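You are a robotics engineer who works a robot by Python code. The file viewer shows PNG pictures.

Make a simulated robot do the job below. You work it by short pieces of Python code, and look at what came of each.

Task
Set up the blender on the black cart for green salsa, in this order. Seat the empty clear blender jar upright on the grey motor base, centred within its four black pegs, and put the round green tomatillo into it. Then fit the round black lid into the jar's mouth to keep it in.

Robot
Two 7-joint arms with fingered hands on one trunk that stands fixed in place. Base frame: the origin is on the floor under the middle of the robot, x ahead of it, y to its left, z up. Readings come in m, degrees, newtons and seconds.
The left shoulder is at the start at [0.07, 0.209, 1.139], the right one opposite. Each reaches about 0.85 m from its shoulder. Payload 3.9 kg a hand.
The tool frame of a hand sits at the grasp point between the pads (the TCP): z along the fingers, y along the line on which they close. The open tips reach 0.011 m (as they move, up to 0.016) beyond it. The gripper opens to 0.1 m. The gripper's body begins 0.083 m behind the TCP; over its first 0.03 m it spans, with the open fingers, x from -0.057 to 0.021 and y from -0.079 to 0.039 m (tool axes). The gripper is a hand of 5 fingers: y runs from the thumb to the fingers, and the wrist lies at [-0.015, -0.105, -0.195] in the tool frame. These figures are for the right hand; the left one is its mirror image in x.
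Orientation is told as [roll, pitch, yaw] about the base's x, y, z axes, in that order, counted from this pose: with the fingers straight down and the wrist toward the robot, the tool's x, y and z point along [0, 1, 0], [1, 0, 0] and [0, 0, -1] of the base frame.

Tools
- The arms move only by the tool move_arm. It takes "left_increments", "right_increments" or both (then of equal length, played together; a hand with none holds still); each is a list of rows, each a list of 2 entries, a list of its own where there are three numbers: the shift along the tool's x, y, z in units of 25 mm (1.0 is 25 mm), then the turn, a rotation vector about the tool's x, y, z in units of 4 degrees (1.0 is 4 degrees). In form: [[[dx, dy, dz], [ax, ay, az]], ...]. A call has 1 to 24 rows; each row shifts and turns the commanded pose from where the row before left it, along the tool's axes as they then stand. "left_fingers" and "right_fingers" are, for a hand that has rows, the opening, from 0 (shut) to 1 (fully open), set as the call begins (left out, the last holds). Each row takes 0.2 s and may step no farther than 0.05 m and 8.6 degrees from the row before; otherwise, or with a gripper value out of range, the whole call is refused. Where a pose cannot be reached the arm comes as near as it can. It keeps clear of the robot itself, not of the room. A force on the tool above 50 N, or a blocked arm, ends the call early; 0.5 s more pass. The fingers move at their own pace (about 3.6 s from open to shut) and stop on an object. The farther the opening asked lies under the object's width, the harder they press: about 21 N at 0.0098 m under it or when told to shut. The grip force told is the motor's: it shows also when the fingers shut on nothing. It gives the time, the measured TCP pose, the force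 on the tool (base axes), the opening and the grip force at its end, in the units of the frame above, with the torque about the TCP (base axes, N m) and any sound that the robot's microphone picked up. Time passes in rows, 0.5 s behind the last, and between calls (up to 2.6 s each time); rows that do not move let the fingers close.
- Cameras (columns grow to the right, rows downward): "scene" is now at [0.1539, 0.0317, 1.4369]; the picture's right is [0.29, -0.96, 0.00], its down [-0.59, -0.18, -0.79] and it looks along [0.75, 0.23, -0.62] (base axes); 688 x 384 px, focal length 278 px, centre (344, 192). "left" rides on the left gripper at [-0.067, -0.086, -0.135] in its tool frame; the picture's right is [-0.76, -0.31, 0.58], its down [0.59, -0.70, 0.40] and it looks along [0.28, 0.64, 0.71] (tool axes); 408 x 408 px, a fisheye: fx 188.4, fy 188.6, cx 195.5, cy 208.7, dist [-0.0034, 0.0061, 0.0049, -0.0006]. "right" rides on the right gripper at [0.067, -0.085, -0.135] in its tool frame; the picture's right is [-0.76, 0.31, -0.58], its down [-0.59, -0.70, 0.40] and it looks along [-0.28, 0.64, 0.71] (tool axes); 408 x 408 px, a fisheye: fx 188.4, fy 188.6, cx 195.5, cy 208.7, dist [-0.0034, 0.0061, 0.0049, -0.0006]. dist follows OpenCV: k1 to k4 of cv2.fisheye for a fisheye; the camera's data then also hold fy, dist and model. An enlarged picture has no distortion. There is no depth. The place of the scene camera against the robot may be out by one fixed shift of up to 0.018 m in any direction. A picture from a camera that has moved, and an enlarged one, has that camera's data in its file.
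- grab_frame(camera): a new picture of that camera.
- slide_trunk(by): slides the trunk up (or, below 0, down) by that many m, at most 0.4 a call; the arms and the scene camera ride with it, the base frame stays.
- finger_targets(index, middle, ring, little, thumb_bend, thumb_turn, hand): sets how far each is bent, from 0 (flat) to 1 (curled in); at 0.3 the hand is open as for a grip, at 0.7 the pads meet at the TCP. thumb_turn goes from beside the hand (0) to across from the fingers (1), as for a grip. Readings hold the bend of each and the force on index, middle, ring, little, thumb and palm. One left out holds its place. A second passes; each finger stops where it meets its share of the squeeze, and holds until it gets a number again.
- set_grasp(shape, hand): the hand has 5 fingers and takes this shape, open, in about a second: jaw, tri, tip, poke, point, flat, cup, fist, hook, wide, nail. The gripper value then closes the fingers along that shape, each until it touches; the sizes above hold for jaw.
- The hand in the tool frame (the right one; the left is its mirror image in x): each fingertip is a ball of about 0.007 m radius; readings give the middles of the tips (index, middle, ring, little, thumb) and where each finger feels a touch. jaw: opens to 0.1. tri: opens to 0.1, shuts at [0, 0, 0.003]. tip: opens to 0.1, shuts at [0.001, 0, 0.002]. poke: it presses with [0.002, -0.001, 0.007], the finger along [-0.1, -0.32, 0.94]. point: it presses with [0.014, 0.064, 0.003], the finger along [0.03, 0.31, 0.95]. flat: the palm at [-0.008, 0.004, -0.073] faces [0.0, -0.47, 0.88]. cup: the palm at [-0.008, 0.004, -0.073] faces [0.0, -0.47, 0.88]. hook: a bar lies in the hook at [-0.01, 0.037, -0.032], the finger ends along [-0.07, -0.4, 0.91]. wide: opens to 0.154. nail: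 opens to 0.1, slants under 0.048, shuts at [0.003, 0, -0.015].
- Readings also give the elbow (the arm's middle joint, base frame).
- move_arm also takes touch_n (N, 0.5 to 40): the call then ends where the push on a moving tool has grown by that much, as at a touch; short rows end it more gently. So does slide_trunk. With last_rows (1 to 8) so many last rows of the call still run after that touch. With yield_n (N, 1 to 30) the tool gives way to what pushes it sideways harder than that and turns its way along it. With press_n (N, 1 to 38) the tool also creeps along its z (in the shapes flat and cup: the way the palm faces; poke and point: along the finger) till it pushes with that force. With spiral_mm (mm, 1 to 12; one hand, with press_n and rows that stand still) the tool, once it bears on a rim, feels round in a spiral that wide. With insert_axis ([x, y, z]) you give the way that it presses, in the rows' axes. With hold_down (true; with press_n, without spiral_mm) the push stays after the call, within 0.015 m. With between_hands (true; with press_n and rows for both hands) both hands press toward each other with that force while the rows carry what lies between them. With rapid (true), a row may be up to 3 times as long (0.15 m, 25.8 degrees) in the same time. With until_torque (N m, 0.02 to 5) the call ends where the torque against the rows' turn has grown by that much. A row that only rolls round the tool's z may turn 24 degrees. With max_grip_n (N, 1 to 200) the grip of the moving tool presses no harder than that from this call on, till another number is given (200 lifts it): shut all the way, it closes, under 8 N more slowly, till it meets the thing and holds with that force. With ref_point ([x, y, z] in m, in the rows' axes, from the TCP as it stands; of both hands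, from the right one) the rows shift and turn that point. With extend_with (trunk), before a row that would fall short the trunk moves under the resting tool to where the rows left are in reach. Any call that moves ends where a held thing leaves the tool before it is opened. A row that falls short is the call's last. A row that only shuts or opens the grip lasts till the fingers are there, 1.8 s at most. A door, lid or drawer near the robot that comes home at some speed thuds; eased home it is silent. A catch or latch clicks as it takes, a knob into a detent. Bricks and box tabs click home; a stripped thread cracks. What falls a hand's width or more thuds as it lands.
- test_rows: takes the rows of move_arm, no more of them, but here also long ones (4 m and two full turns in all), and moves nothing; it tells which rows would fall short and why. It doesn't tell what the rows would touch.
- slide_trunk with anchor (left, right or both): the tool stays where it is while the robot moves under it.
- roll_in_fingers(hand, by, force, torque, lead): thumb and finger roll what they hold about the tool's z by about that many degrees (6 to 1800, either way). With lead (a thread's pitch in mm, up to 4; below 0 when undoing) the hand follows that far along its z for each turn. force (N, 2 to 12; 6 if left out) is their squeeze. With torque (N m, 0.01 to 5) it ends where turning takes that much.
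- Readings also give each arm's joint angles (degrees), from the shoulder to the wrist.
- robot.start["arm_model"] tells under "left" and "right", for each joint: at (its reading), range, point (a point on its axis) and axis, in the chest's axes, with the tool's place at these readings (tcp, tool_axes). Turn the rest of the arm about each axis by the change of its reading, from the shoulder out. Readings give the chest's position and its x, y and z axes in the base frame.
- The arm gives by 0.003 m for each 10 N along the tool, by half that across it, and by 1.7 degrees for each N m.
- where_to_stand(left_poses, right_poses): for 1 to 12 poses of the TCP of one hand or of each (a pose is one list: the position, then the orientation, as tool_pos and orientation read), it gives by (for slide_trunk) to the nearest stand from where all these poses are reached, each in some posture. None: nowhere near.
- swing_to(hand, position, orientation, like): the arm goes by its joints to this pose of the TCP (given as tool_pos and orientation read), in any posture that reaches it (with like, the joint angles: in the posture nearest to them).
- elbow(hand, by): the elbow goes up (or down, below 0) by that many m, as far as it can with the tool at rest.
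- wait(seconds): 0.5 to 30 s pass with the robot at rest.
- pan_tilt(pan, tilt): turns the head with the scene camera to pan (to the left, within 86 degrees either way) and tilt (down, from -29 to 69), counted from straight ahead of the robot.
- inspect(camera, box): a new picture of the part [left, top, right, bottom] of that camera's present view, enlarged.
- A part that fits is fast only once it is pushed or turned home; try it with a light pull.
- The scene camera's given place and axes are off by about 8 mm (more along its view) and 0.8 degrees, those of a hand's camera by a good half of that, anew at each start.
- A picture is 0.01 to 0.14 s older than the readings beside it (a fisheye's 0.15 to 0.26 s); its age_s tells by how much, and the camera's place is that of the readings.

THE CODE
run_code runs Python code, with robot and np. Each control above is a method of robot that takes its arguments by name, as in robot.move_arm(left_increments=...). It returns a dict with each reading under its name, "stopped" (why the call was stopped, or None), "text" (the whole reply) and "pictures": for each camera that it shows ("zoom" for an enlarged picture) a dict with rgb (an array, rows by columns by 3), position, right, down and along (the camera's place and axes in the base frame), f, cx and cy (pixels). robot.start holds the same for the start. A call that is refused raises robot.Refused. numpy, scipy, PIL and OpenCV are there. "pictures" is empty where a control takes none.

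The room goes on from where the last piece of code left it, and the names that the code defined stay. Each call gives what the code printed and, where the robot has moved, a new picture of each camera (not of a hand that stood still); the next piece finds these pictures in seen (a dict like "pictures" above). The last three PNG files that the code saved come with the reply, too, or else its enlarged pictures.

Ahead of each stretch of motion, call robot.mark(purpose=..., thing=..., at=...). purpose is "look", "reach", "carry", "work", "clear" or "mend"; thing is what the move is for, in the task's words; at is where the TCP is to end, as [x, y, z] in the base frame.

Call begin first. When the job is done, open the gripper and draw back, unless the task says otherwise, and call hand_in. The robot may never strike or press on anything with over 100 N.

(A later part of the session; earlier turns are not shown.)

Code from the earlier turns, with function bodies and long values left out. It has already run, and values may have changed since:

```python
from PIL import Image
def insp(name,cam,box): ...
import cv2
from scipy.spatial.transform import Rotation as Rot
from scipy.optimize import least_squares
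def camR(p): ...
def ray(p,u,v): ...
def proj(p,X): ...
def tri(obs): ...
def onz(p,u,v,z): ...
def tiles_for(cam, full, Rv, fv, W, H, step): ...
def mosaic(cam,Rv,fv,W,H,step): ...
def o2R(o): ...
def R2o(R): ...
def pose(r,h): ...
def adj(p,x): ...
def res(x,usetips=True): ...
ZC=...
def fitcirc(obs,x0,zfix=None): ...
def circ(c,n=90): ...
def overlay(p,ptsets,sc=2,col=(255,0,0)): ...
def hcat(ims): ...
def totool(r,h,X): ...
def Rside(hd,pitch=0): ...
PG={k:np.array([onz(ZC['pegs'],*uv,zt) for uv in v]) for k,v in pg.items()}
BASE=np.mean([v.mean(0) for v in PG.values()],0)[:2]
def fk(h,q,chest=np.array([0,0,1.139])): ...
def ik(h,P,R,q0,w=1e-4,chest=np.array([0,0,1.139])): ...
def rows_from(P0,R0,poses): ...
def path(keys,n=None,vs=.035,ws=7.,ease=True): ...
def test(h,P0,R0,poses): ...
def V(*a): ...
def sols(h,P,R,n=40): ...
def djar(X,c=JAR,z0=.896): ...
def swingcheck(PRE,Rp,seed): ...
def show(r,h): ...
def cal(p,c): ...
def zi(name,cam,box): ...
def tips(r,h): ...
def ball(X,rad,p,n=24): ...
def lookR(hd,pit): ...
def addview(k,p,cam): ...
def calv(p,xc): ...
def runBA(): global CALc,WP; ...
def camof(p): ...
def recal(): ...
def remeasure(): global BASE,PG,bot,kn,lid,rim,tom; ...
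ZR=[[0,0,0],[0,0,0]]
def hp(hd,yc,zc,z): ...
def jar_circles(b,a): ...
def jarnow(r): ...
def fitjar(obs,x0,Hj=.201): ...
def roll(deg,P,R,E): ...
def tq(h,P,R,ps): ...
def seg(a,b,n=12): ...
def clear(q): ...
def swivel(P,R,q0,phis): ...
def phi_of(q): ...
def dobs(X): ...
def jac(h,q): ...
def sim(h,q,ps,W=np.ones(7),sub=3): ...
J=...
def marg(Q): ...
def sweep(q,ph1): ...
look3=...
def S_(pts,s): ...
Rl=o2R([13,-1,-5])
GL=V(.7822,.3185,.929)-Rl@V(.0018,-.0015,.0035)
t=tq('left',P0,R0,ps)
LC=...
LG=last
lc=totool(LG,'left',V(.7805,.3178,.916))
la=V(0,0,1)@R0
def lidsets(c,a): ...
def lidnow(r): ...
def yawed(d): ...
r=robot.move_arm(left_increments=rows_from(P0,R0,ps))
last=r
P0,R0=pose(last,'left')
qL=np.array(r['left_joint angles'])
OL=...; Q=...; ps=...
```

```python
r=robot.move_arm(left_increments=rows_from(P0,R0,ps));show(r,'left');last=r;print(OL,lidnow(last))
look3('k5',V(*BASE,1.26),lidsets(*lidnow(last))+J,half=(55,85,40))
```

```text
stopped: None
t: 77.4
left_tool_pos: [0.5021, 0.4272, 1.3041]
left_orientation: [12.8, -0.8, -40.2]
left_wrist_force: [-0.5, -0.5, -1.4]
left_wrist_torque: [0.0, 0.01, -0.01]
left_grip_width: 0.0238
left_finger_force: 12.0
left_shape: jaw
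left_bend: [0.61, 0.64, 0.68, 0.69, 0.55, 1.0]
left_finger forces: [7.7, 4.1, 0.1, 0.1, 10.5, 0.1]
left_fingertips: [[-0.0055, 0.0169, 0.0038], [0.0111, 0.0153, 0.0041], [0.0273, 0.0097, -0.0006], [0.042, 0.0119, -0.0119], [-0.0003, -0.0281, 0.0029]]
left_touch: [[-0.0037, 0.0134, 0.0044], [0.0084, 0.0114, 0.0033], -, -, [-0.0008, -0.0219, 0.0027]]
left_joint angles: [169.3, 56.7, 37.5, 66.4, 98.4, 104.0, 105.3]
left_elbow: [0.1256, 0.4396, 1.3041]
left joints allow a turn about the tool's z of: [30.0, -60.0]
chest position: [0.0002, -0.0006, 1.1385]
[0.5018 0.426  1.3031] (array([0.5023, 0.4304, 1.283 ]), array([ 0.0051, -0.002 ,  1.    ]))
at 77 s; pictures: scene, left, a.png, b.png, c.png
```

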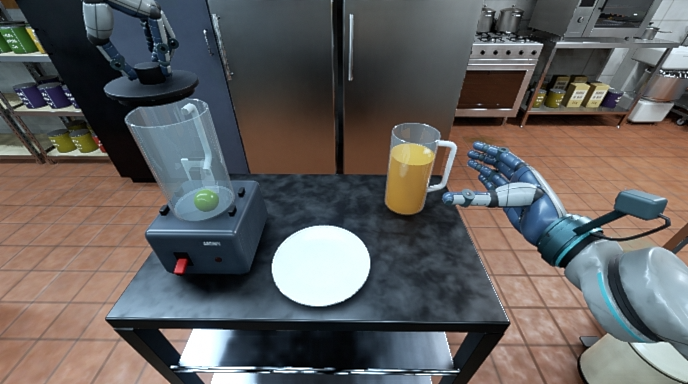

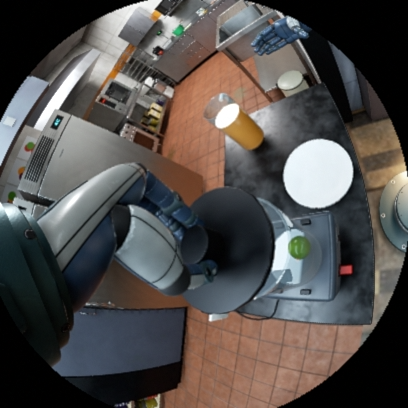

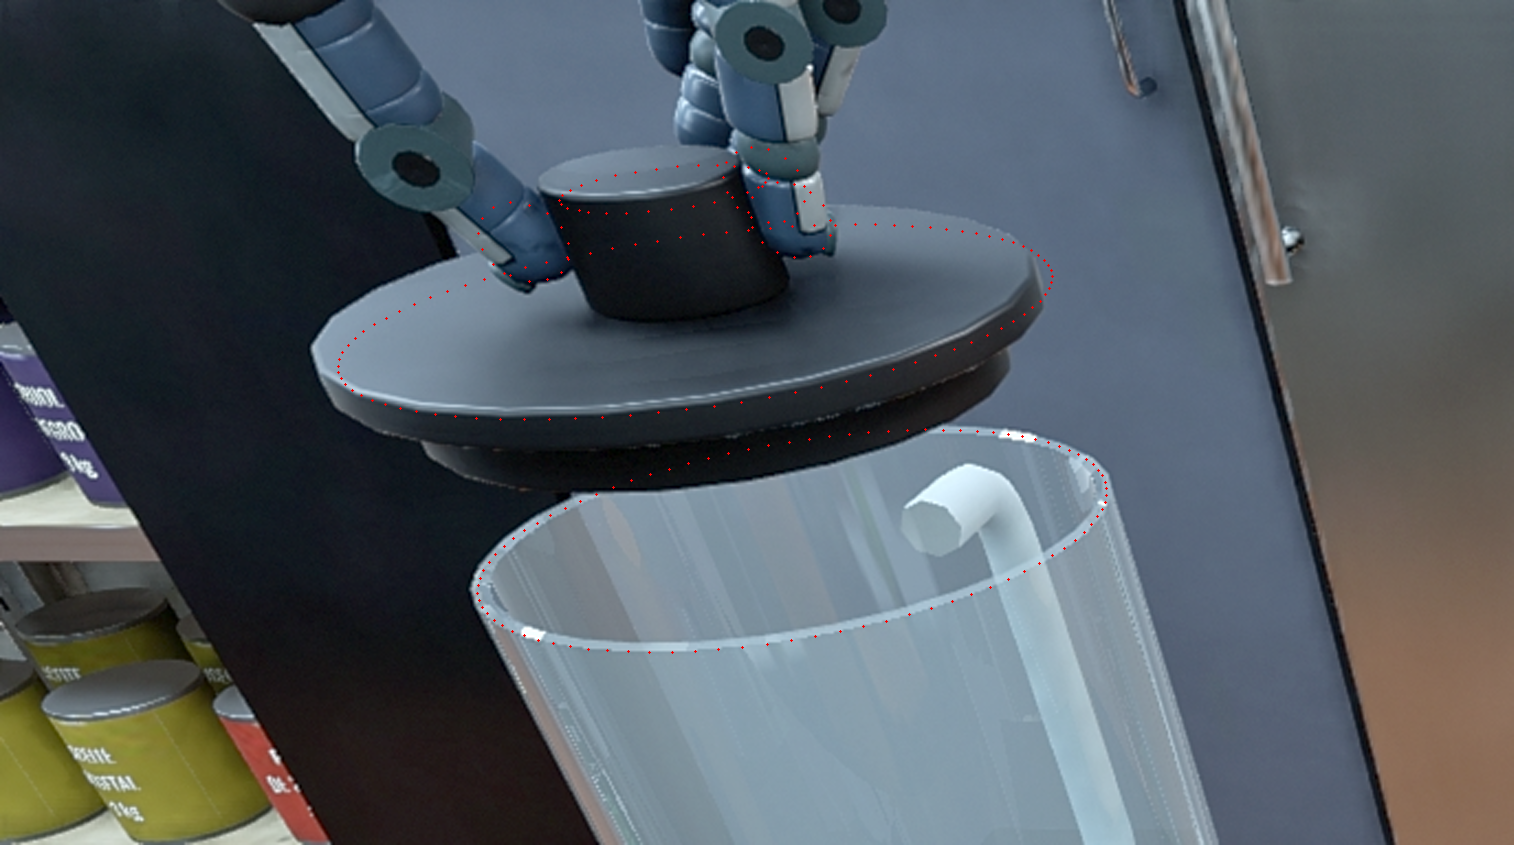

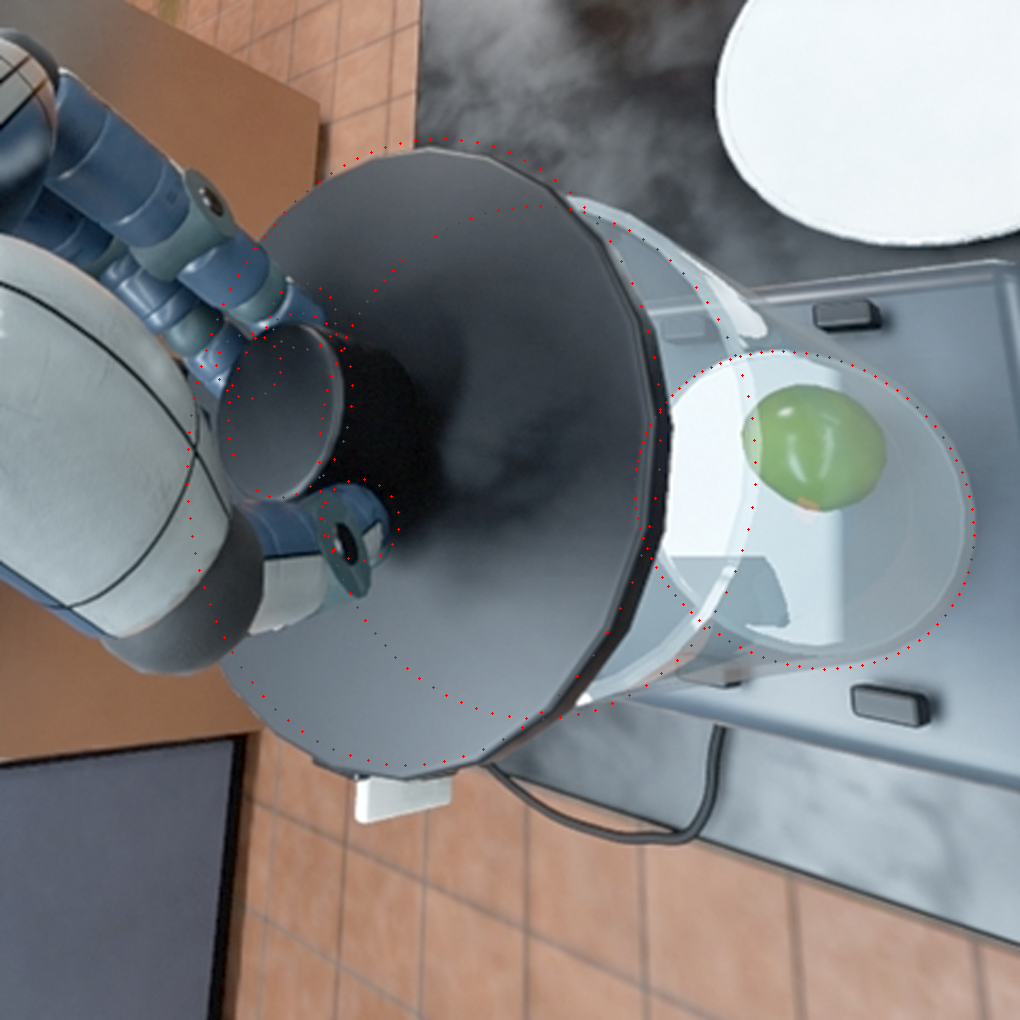

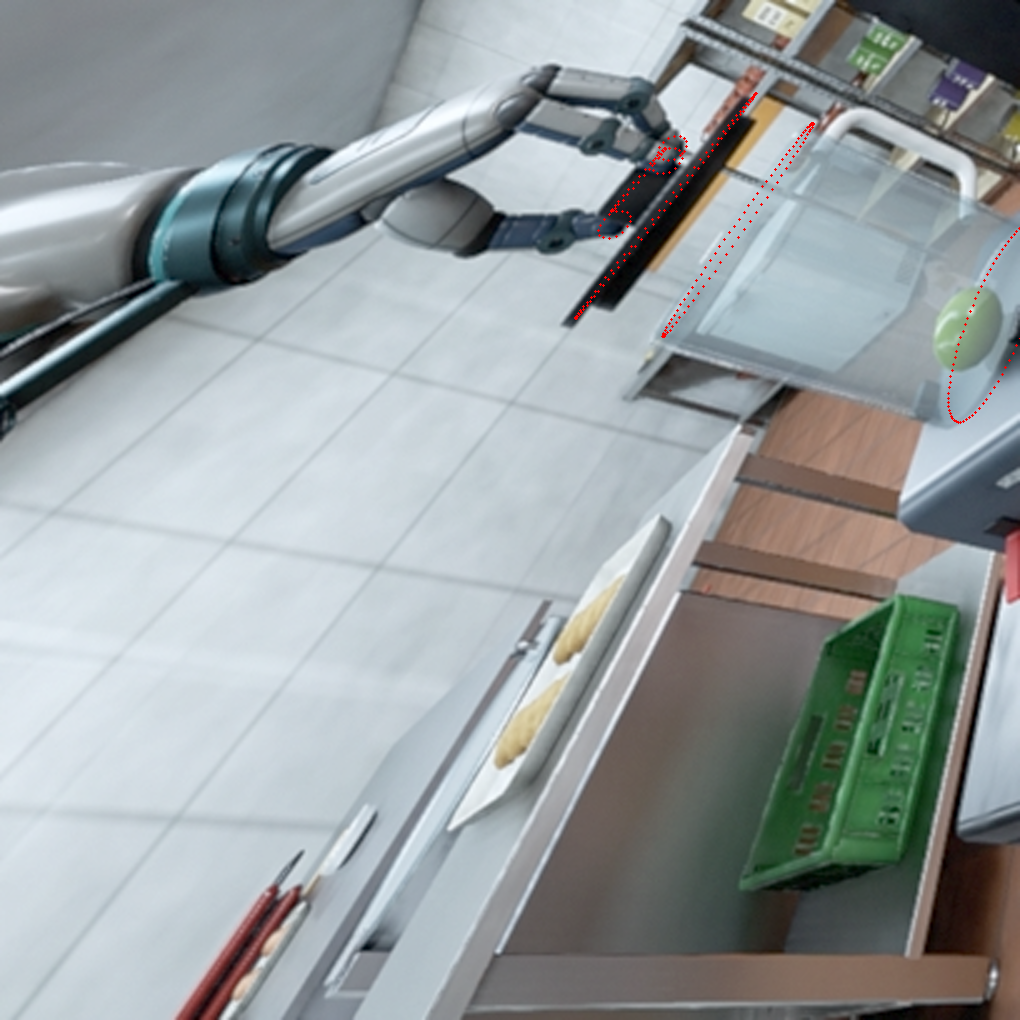

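```python
def cres(p,sc,c,a,rad,pts,off=np.zeros(3)):
    u=np.cross(a,[0,1,0]);u/=np.linalg.norm(u);v=np.cross(a,u);t=np.linspace(0,2*np.pi,3001)[:-1]
    C=c+off+rad*(np.outer(np.cos(t),u)+np.outer(np.sin(t),v));r=[]
    for U,W in pts:
        o,d=ray(p,U/sc,W/sc);E=(C-o)-np.outer((C-o)@d,d);i=np.argmin((E**2).sum(1));T=E[(i+1)%3000]-E[i-1];n=np.cross(T,d);n/=np.linalg.norm(n)
        Ec=(c+off-o)-((c+off-o)@d)*d
        if n@(E[i]-Ec)<0: n=-n
        r.append(E[i]@n)
    return r
D={'sk5':(2.2,dict(lid=[(310,350),(1033,258),(540,412),(900,208),(400,275),(790,382),(965,333),(360,395),(985,222)],plug=[(421,445),(1010,365),(600,492),(850,455),(470,480),(970,405)],kn=[(538,183),(740,160),(620,200),(660,146)],rim=[(471,590),(1111,487),(650,652),(960,425),(850,628),(1040,565),(540,512)])),
'lk5':(2.5,dict(lid=[(432,147),(545,185),(638,322),(655,420),(608,630),(485,757),(402,778),(315,762),(320,183),(240,697)],kn=[(217,420),(303,324),(343,395),(272,502)],rim=[(600,202),(700,278),(758,420),(738,570),(680,655),(585,706)])),
'rk5':(2.5,dict(lid=[(563,322),(752,92)],rim=[(654,342),(812,125)]))}
def joint(D,x0):
    def f(x):
        a=V(x[3],x[4],1);a/=np.linalg.norm(a);r=[]
        for i,(k,(sc,d)) in enumerate(D.items()):
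            off=x[13+3*i:16+3*i]
            for w,pts in d.items():
                c,ax_,rad={'lid':(x[:3],a,x[8]),'plug':(x[:3]-x[11]*a,a,x[10]),'kn':(x[:3]+x[12]*a,a,.018),'rim':(x[5:8],V(0,0,1),x[9])}[w]
                r+=cres(ZC[k],sc,c,ax_,rad,pts,off)
        return np.r_[np.array(r)/.0005,x[13:]/.002]
    s=least_squares(f,x0,x_scale=.01,loss='soft_l1');return s
s=joint(D,np.r_[.5,.431,1.285,0,0,.502,.429,1.237,.064,.061,.054,.02,.024,np.zeros(9)]);x=s.x
print('lid',x[:3],'tilt',np.degrees(x[3:5]),'rim',x[5:8],'radii lid,rim,plug',x[8:11],'plug depth',x[11],'knob',x[12]);print(x[13:].reshape(3,3),np.abs(s.fun).max())
```

```text
lid [0.5022 0.4331 1.2852] tilt [-0.3844 -1.2332] rim [0.5018 0.4273 1.2376] radii lid,rim,plug [0.0645 0.0622 0.0543] plug depth 0.01883128416471523 knob 0.023643691326021937
[[-0.0001  0.0018  0.0002]
 [ 0.0015 -0.0003 -0.0015]
 [-0.0012 -0.0011  0.001 ]] 3.252127219454007
at 77 s; pictures: none, as the robot has not moved
```

```python
P0,R0=pose(last,'left');a=V(x[3],x[4],1);a/=np.linalg.norm(a)
lc=totool(last,'left',x[:3]);la=a@R0;RIM=x[5:8].copy();X5=x.copy()
Rf=Rot.from_rotvec(np.cross(a,[0,0,1])).as_matrix()@R0
SEAT=RIM+V(0,0,.0075)-Rf@lc
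ps=path([(P0,R0),(SEAT+V(0,0,.024),Rf)],n=4,ease=False)+[(SEAT+V(0,0,h),Rf) for h in(.019,.015,.011,.008,.005,.003,.001,-.0005,-.002)]
robot.mark(purpose='carry',thing='round black lid',at=SEAT.tolist())
r=robot.move_arm(left_increments=rows_from(P0,R0,ps),touch_n=4);show(r,'left');last=r;print(SEAT,lidnow(last))
look3('k6',V(*BASE,1.24),lidsets(RIM+V(0,0,.0075),V(0,0,1))+J,half=(55,95,30))
```

```text
stopped: stopped in row 13 (left hand): the force on the tool changed by as much as was asked; the commanded pose now lies on the row's line, as far along as the tool got
t: 80.6
left_tool_pos: [0.5032, 0.4219, 1.2645]
left_orientation: [11.7, -1.5, -40.0]
left_wrist_force: [1.1, -0.3, 1.5]
left_wrist_torque: [0.02, 0.05, 0.02]
left_grip_width: 0.0234
left_finger_force: 12.0
left_shape: jaw
left_bend: [0.62, 0.64, 0.68, 0.69, 0.55, 1.0]
left_finger forces: [7.2, 3.8, 0.1, 0.0, 10.9, 0.1]
left_fingertips: [[-0.0065, 0.0171, 0.004], [0.0108, 0.0148, 0.0035], [0.0273, 0.0097, -0.0006], [0.042, 0.0119, -0.0119], [0.0005, -0.0281, 0.003]]
left_touch: [[-0.005, 0.0124, 0.0039], [0.0077, 0.0106, 0.0019], -, -, [0.0004, -0.0231, 0.0033]]
left_joint angles: [155.7, 69.1, 60.3, 75.8, 81.8, 107.7, 111.0]
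left_elbow: [0.1362, 0.4719, 1.2479]
left joints allow a turn about the tool's z of: [50.0, -50.0]
chest position: [-0.0006, 0.0008, 1.1386]
stopped in row 13 (left hand): the force on the tool changed by as much as was asked; the commanded pose now lies on the row's line, as far along as the tool got
[0.5018 0.4218 1.2641] (array([0.5033, 0.4273, 1.2455]), array([-0.0037,  0.001 ,  1.    ]))
at 81 s; pictures: scene, left, a.png, b.png, c.png
```

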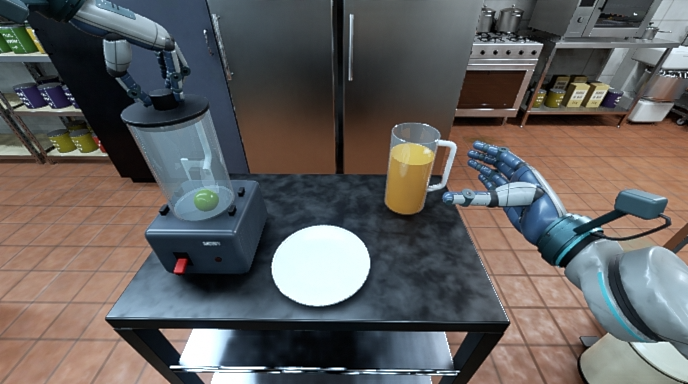

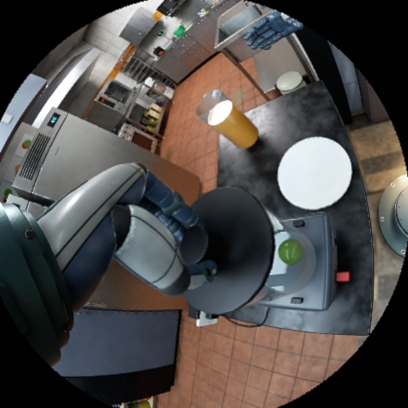

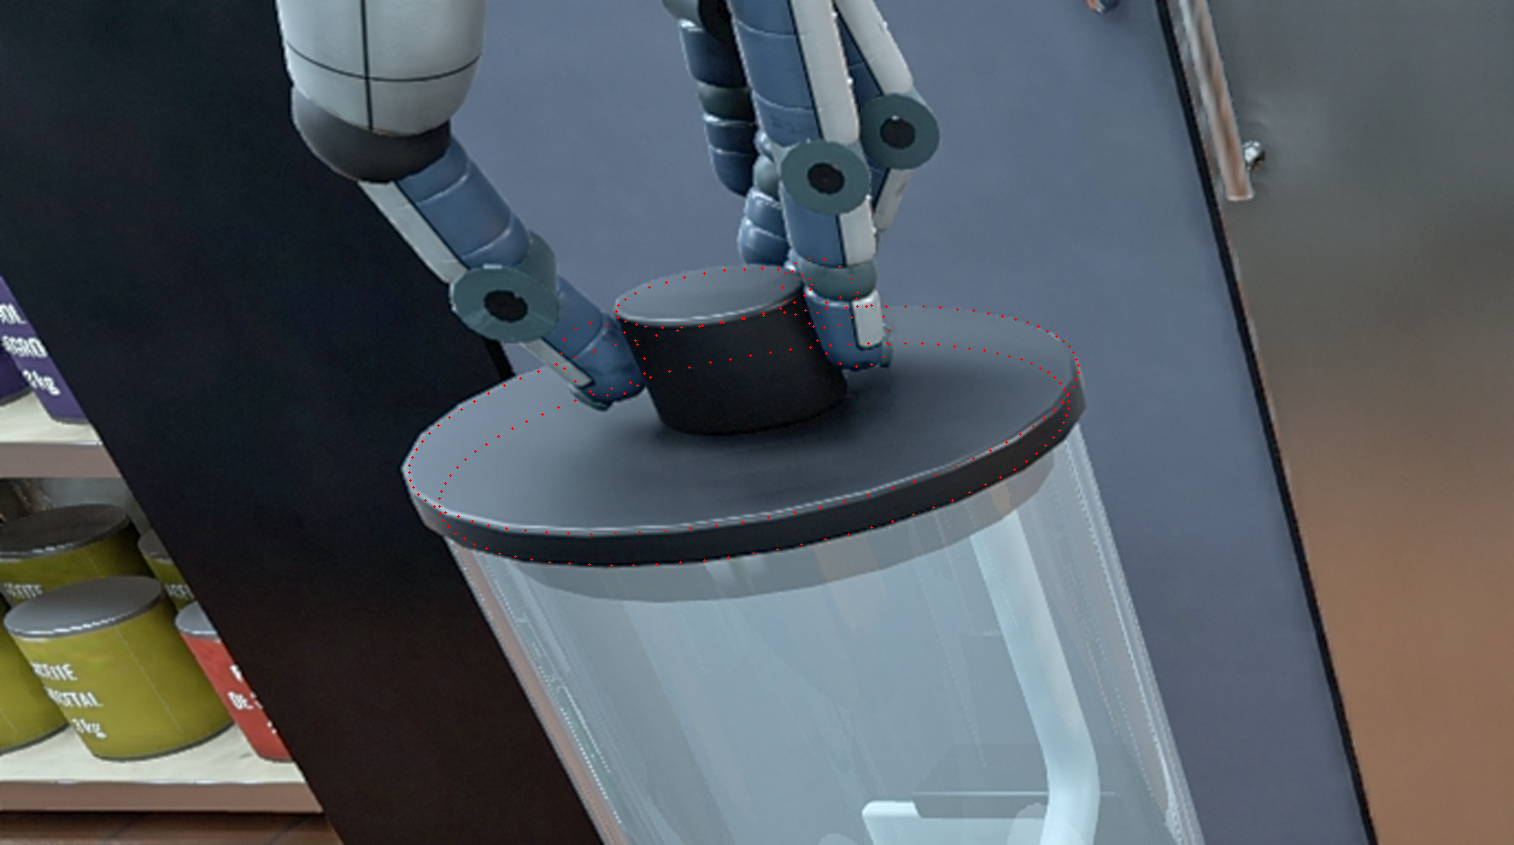

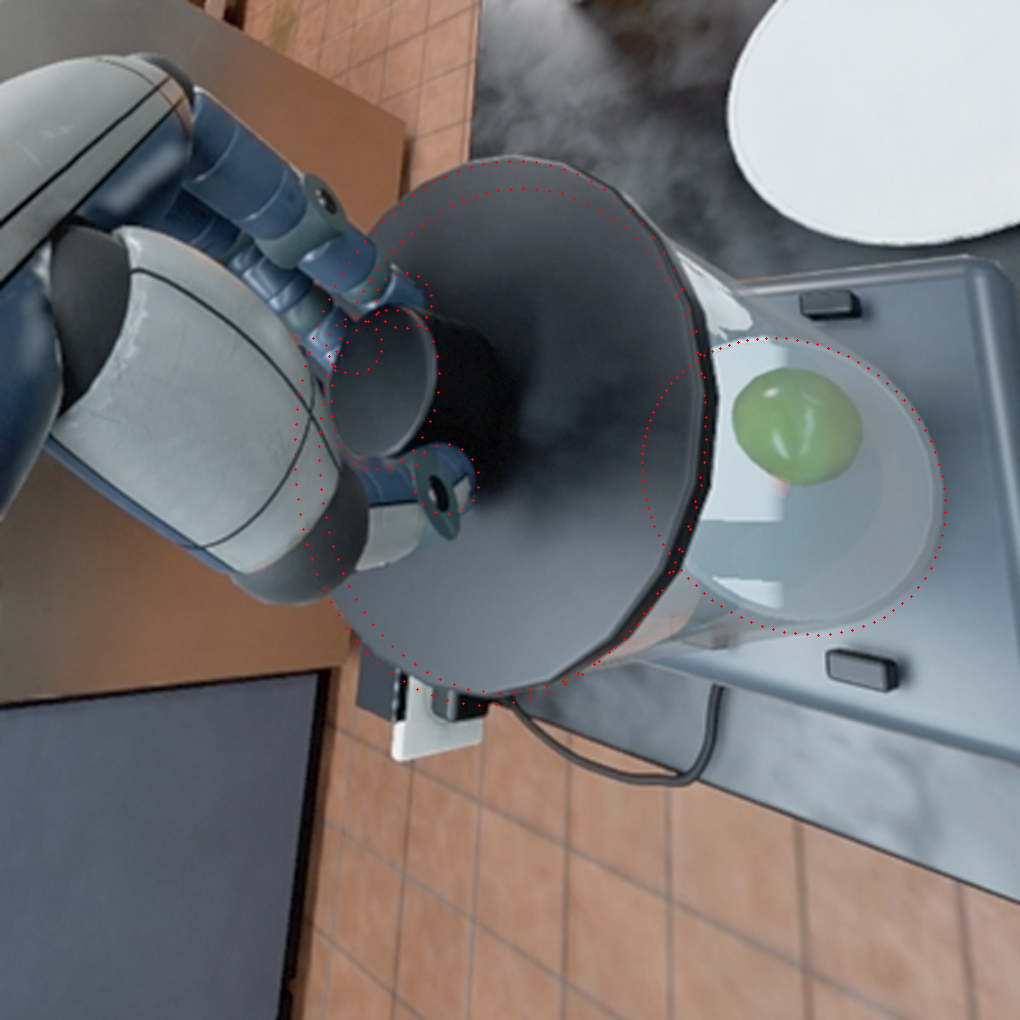

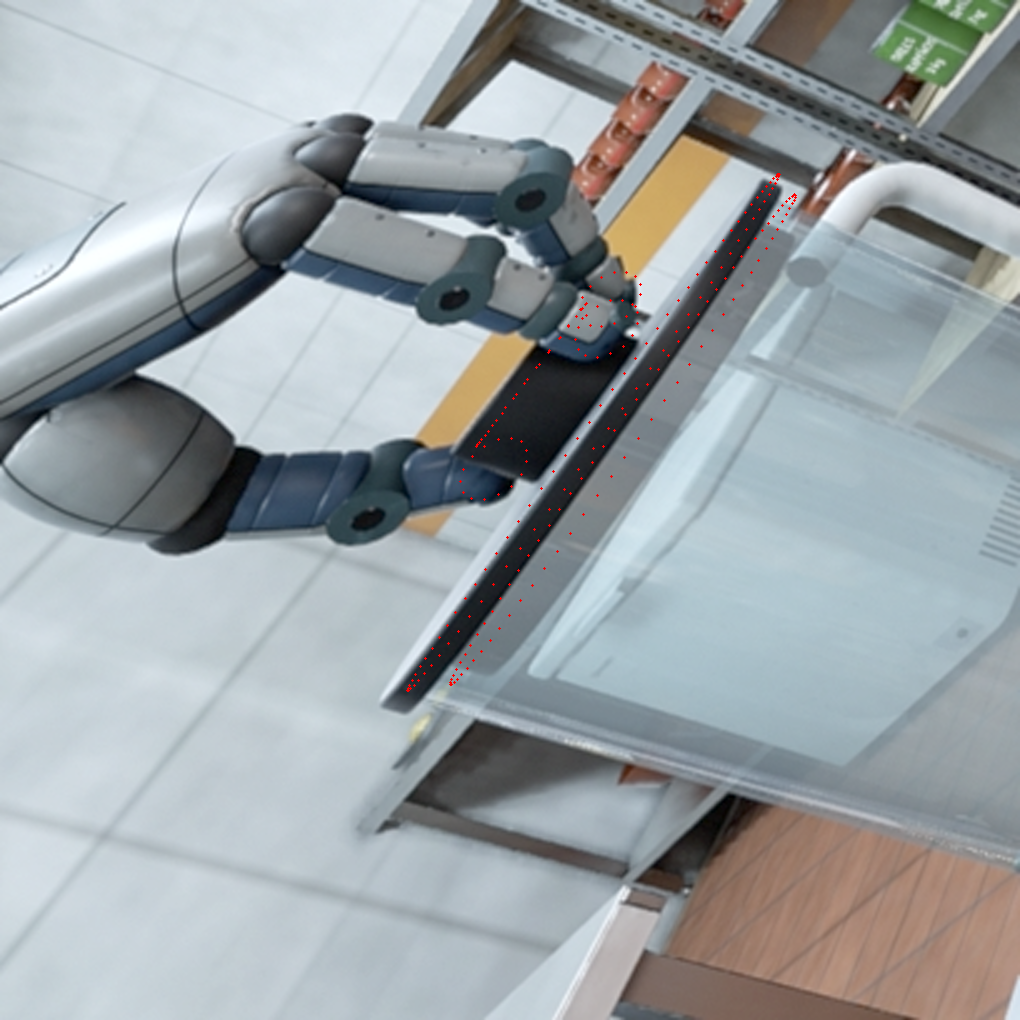

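```python
zi('e0','scene',[112,100,152,135])
P0,R0=pose(last,'left')
robot.mark(purpose='work',thing='round black lid',at=(P0-V(0,0,.001)).tolist())
r=robot.move_arm(left_increments=rows_from(P0,R0,[(P0-V(0,0,d),R0) for d in(.001,.002,.003,.004,.005)]),touch_n=10);show(r,'left');last=r
p=zi('e1','scene',[112,100,152,135]);q=zi('e2','scene',[180,88,220,123])
Image.fromarray(cv2.resize(np.vstack([ZC['e0']['rgb'],p['rgb'],q['rgb']]),None,fx=1.3,fy=1.3)).save('a.png')
```

```text
stopped: None
t: 81.8
left_tool_pos: [0.5011, 0.4204, 1.2642]
left_orientation: [11.9, -1.6, -40.0]
left_wrist_force: [0.8, 0.6, 7.8]
left_wrist_torque: [0.02, 0.03, 0.0]
left_grip_width: 0.0233
left_finger_force: 12.0
left_shape: jaw
left_bend: [0.62, 0.64, 0.68, 0.69, 0.55, 1.0]
left_finger forces: [7.6, 4.6, 0.0, 0.0, 11.7, 0.0]
left_fingertips: [[-0.0065, 0.0171, 0.004], [0.0118, 0.0145, 0.0037], [0.0273, 0.0097, -0.0006], [0.042, 0.0119, -0.0119], [0.0005, -0.0281, 0.003]]
left_touch: [[-0.0049, 0.0126, 0.0041], [0.0084, 0.0104, 0.0024], -, -, [-0.0003, -0.0227, 0.0029]]
left_joint angles: [152.6, 70.2, 64.6, 76.5, 79.5, 108.6, 111.2]
left_elbow: [0.1357, 0.4755, 1.2418]
left joints allow a turn about the tool's z of: [50.0, -50.0]
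chest position: [-0.0005, -0.001, 1.1395]
at 82 s; pictures: scene, a.png
```

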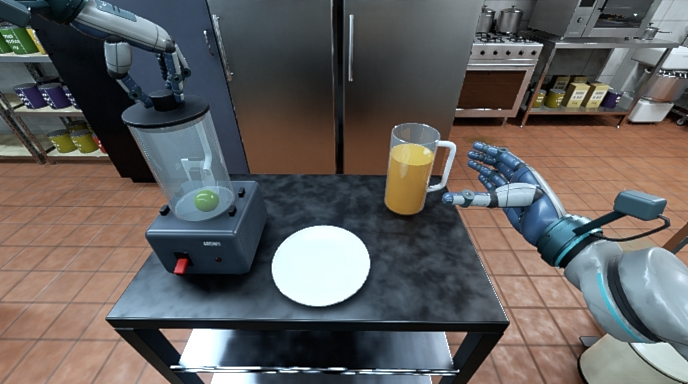

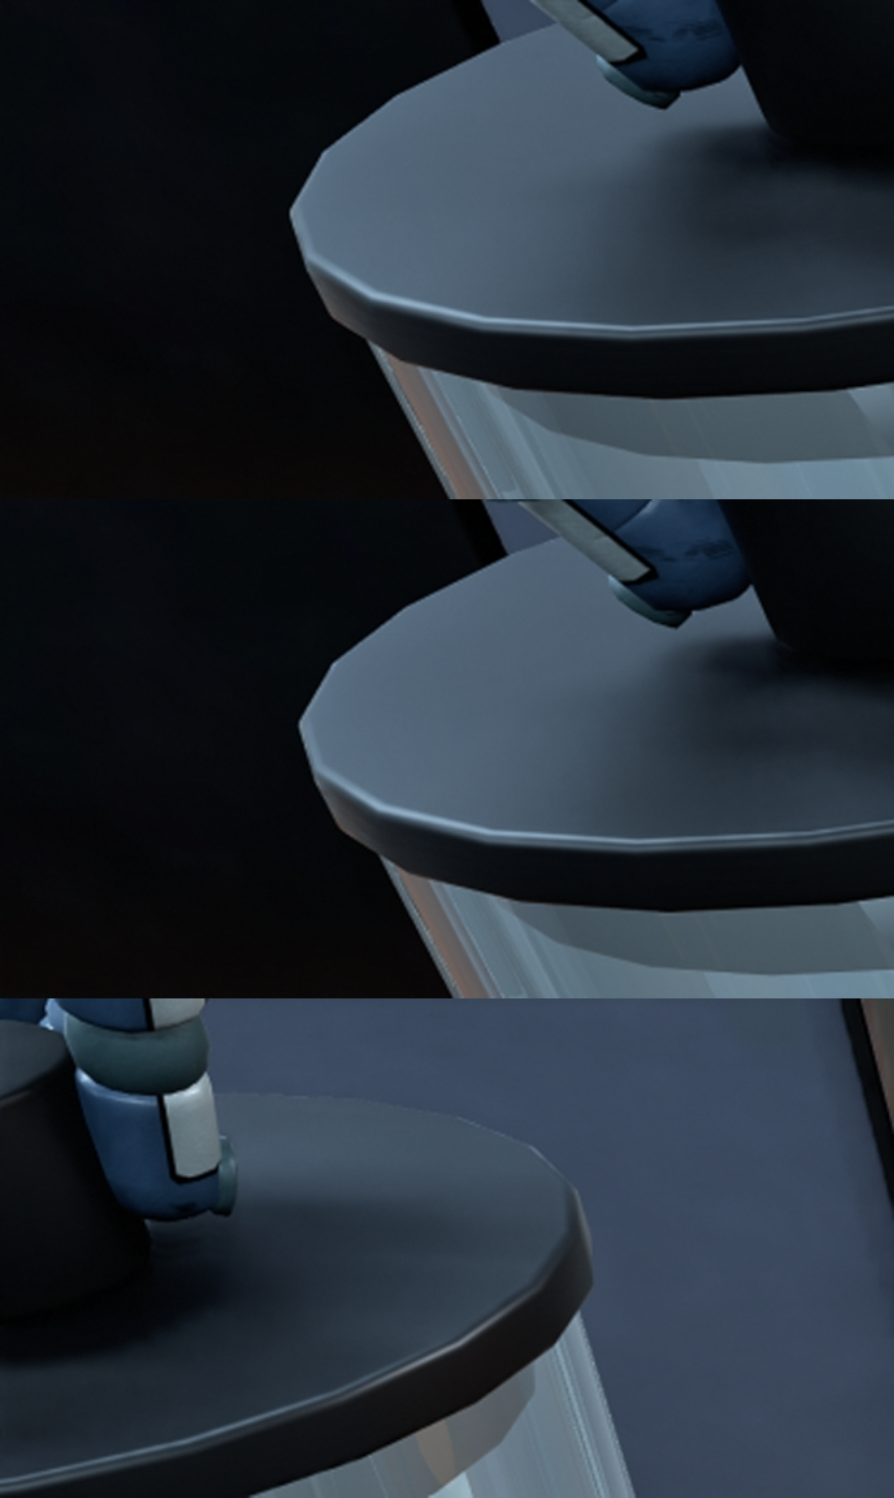

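```python
P0,R0=pose(last,'left');END=V(.42,.36,1.36)
robot.mark(purpose='clear',thing='round black lid',at=END.tolist())
r=robot.move_arm(left_increments=rows_from(P0,R0,[(P0+V(0,0,.0035),R0)])+[ZR],left_fingers=0.55);show(r,'left');last=r
P0,R0=pose(last,'left')
ps=path([(P0,R0),(P0+V(0,0,.04),R0),(END,R0)],vs=.022)
t=tq('left',P0,R0,ps);print(t)
if max(r['left_finger forces'])<1.5 and r['left_grip_width']>.045 and 'every row' in t:
    r=robot.move_arm(left_increments=rows_from(P0,R0,ps));show(r,'left');last=r
look3('k7',V(*BASE,1.14),lidsets(RIM+V(0,0,.0075),V(0,0,1))+J[:1]+list(PG.values()),half=(85,70,50),sc=(2.6,2.5,2.5))
```

```text
stopped: None
t: 82.7
left_tool_pos: [0.5029, 0.4212, 1.2619]
left_orientation: [11.7, -1.5, -40.1]
left_wrist_force: [0.3, -0.1, 0.0]
left_wrist_torque: [0.0, 0.01, -0.01]
left_grip_width: 0.0564
left_finger_force: 0.2
left_shape: jaw
left_bend: [0.48, 0.52, 0.53, 0.57, 0.47, 1.0]
left_finger forces: [0.0, 0.1, 0.0, 0.0, 0.0, 0.0]
left_fingertips: [[-0.0075, 0.0326, 0.0051], [0.0124, 0.0296, 0.0039], [0.028, 0.0281, -0.0004], [0.0435, 0.0264, -0.0103], [0.0006, -0.0382, 0.0032]]
left_joint angles: [152.6, 70.1, 64.5, 76.4, 79.7, 108.7, 111.2]
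left_elbow: [0.1357, 0.4755, 1.2418]
left joints allow a turn about the tool's z of: [50.0, -50.0]
chest position: [0.0006, -0.0003, 1.1408]
every row is in reach
stopped: None
t: 85.1
left_tool_pos: [0.4195, 0.3621, 1.3613]
left_orientation: [11.7, -1.6, -40.1]
left_wrist_force: [0.7, -0.3, -0.1]
left_wrist_torque: [0.0, 0.02, 0.01]
left_grip_width: 0.0552
left_finger_force: 0.0
left_shape: jaw
left_bend: [0.48, 0.48, 0.48, 0.51, 0.47, 1.0]
left_finger forces: [0.0, 0.0, 0.1, 0.0, 0.0, 0.0]
left_fingertips: [[-0.0068, 0.0354, 0.004], [0.0116, 0.0341, 0.0038], [0.0275, 0.0358, 0.0007], [0.0418, 0.0354, -0.0133], [0.0003, -0.0362, 0.0032]]
left_joint angles: [157.7, 64.8, 77.9, 77.7, 68.1, 130.4, 111.8]
left_elbow: [0.1316, 0.4571, 1.2764]
left joints allow a turn about the tool's z of: [40.0, -90.0]
chest position: [-0.0006, 0.0001, 1.1396]
at 85 s; pictures: scene, left, a.png, b.png, c.png
```

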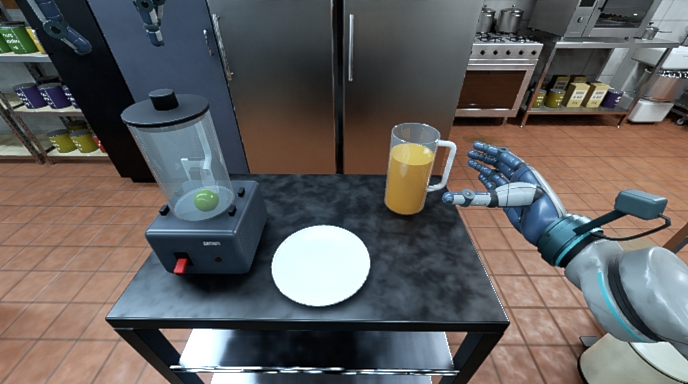

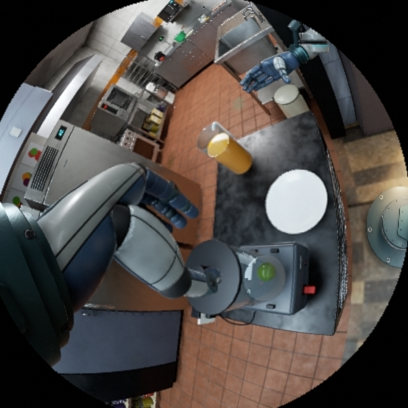

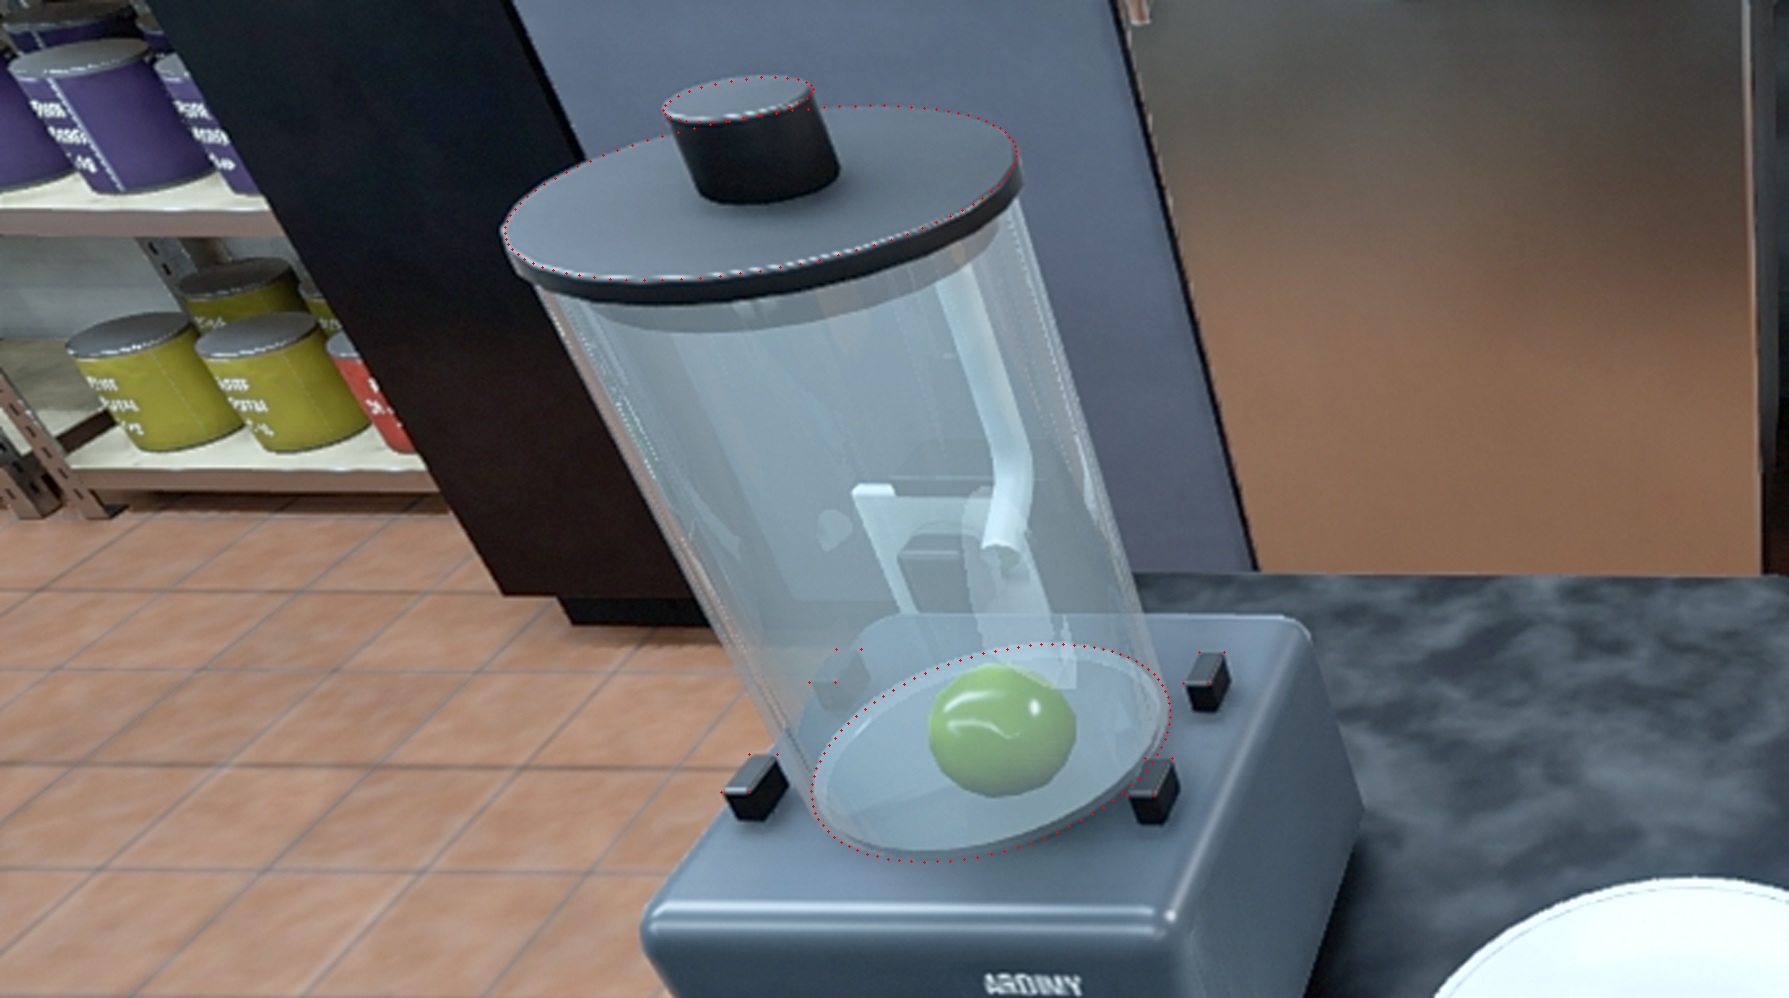

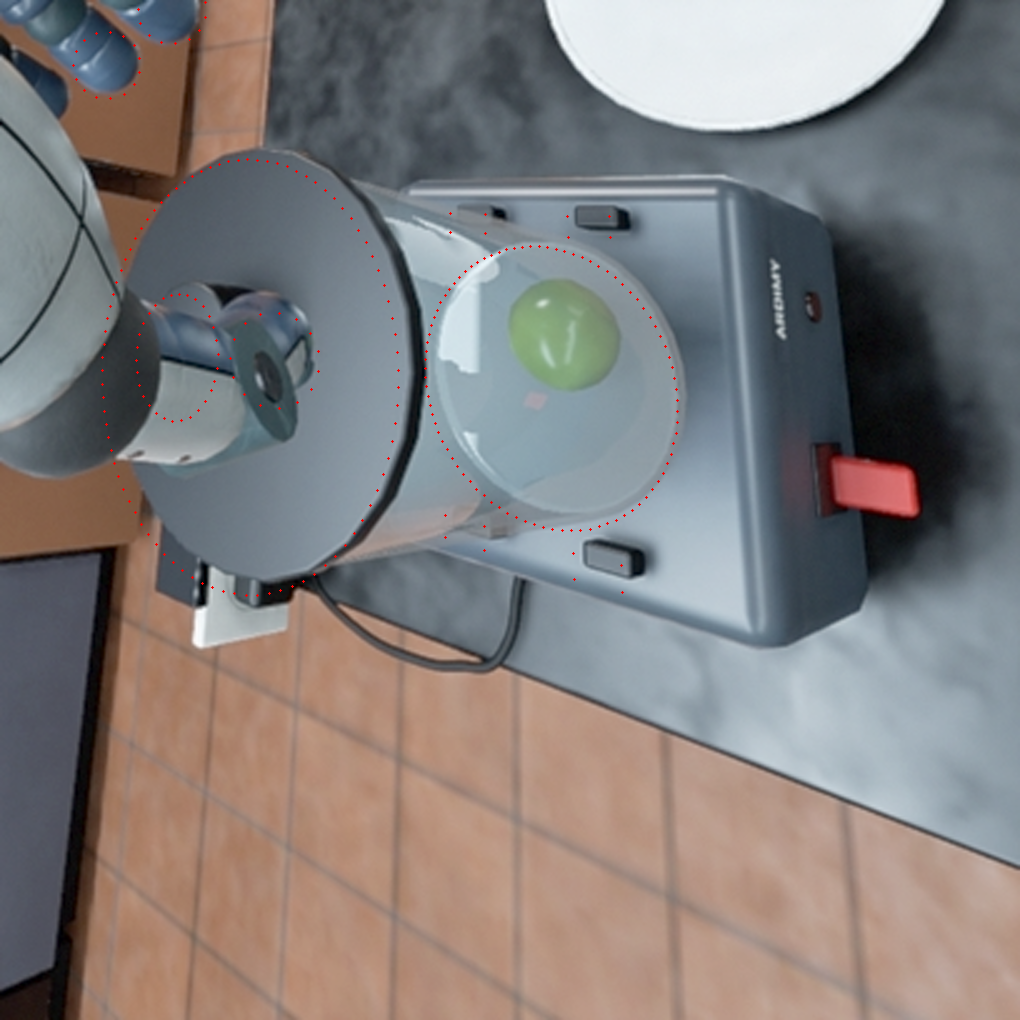

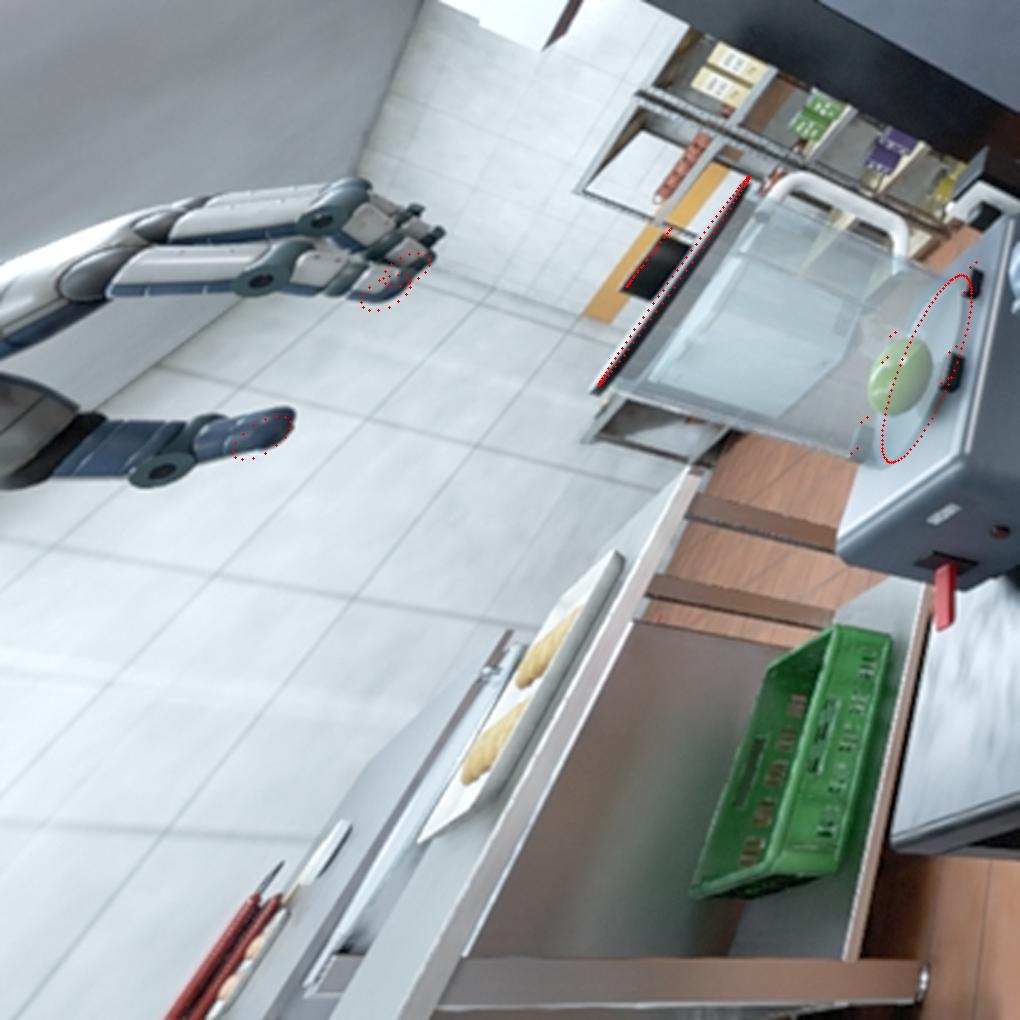

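Request:
hand_in()

```text
Handed in.
```

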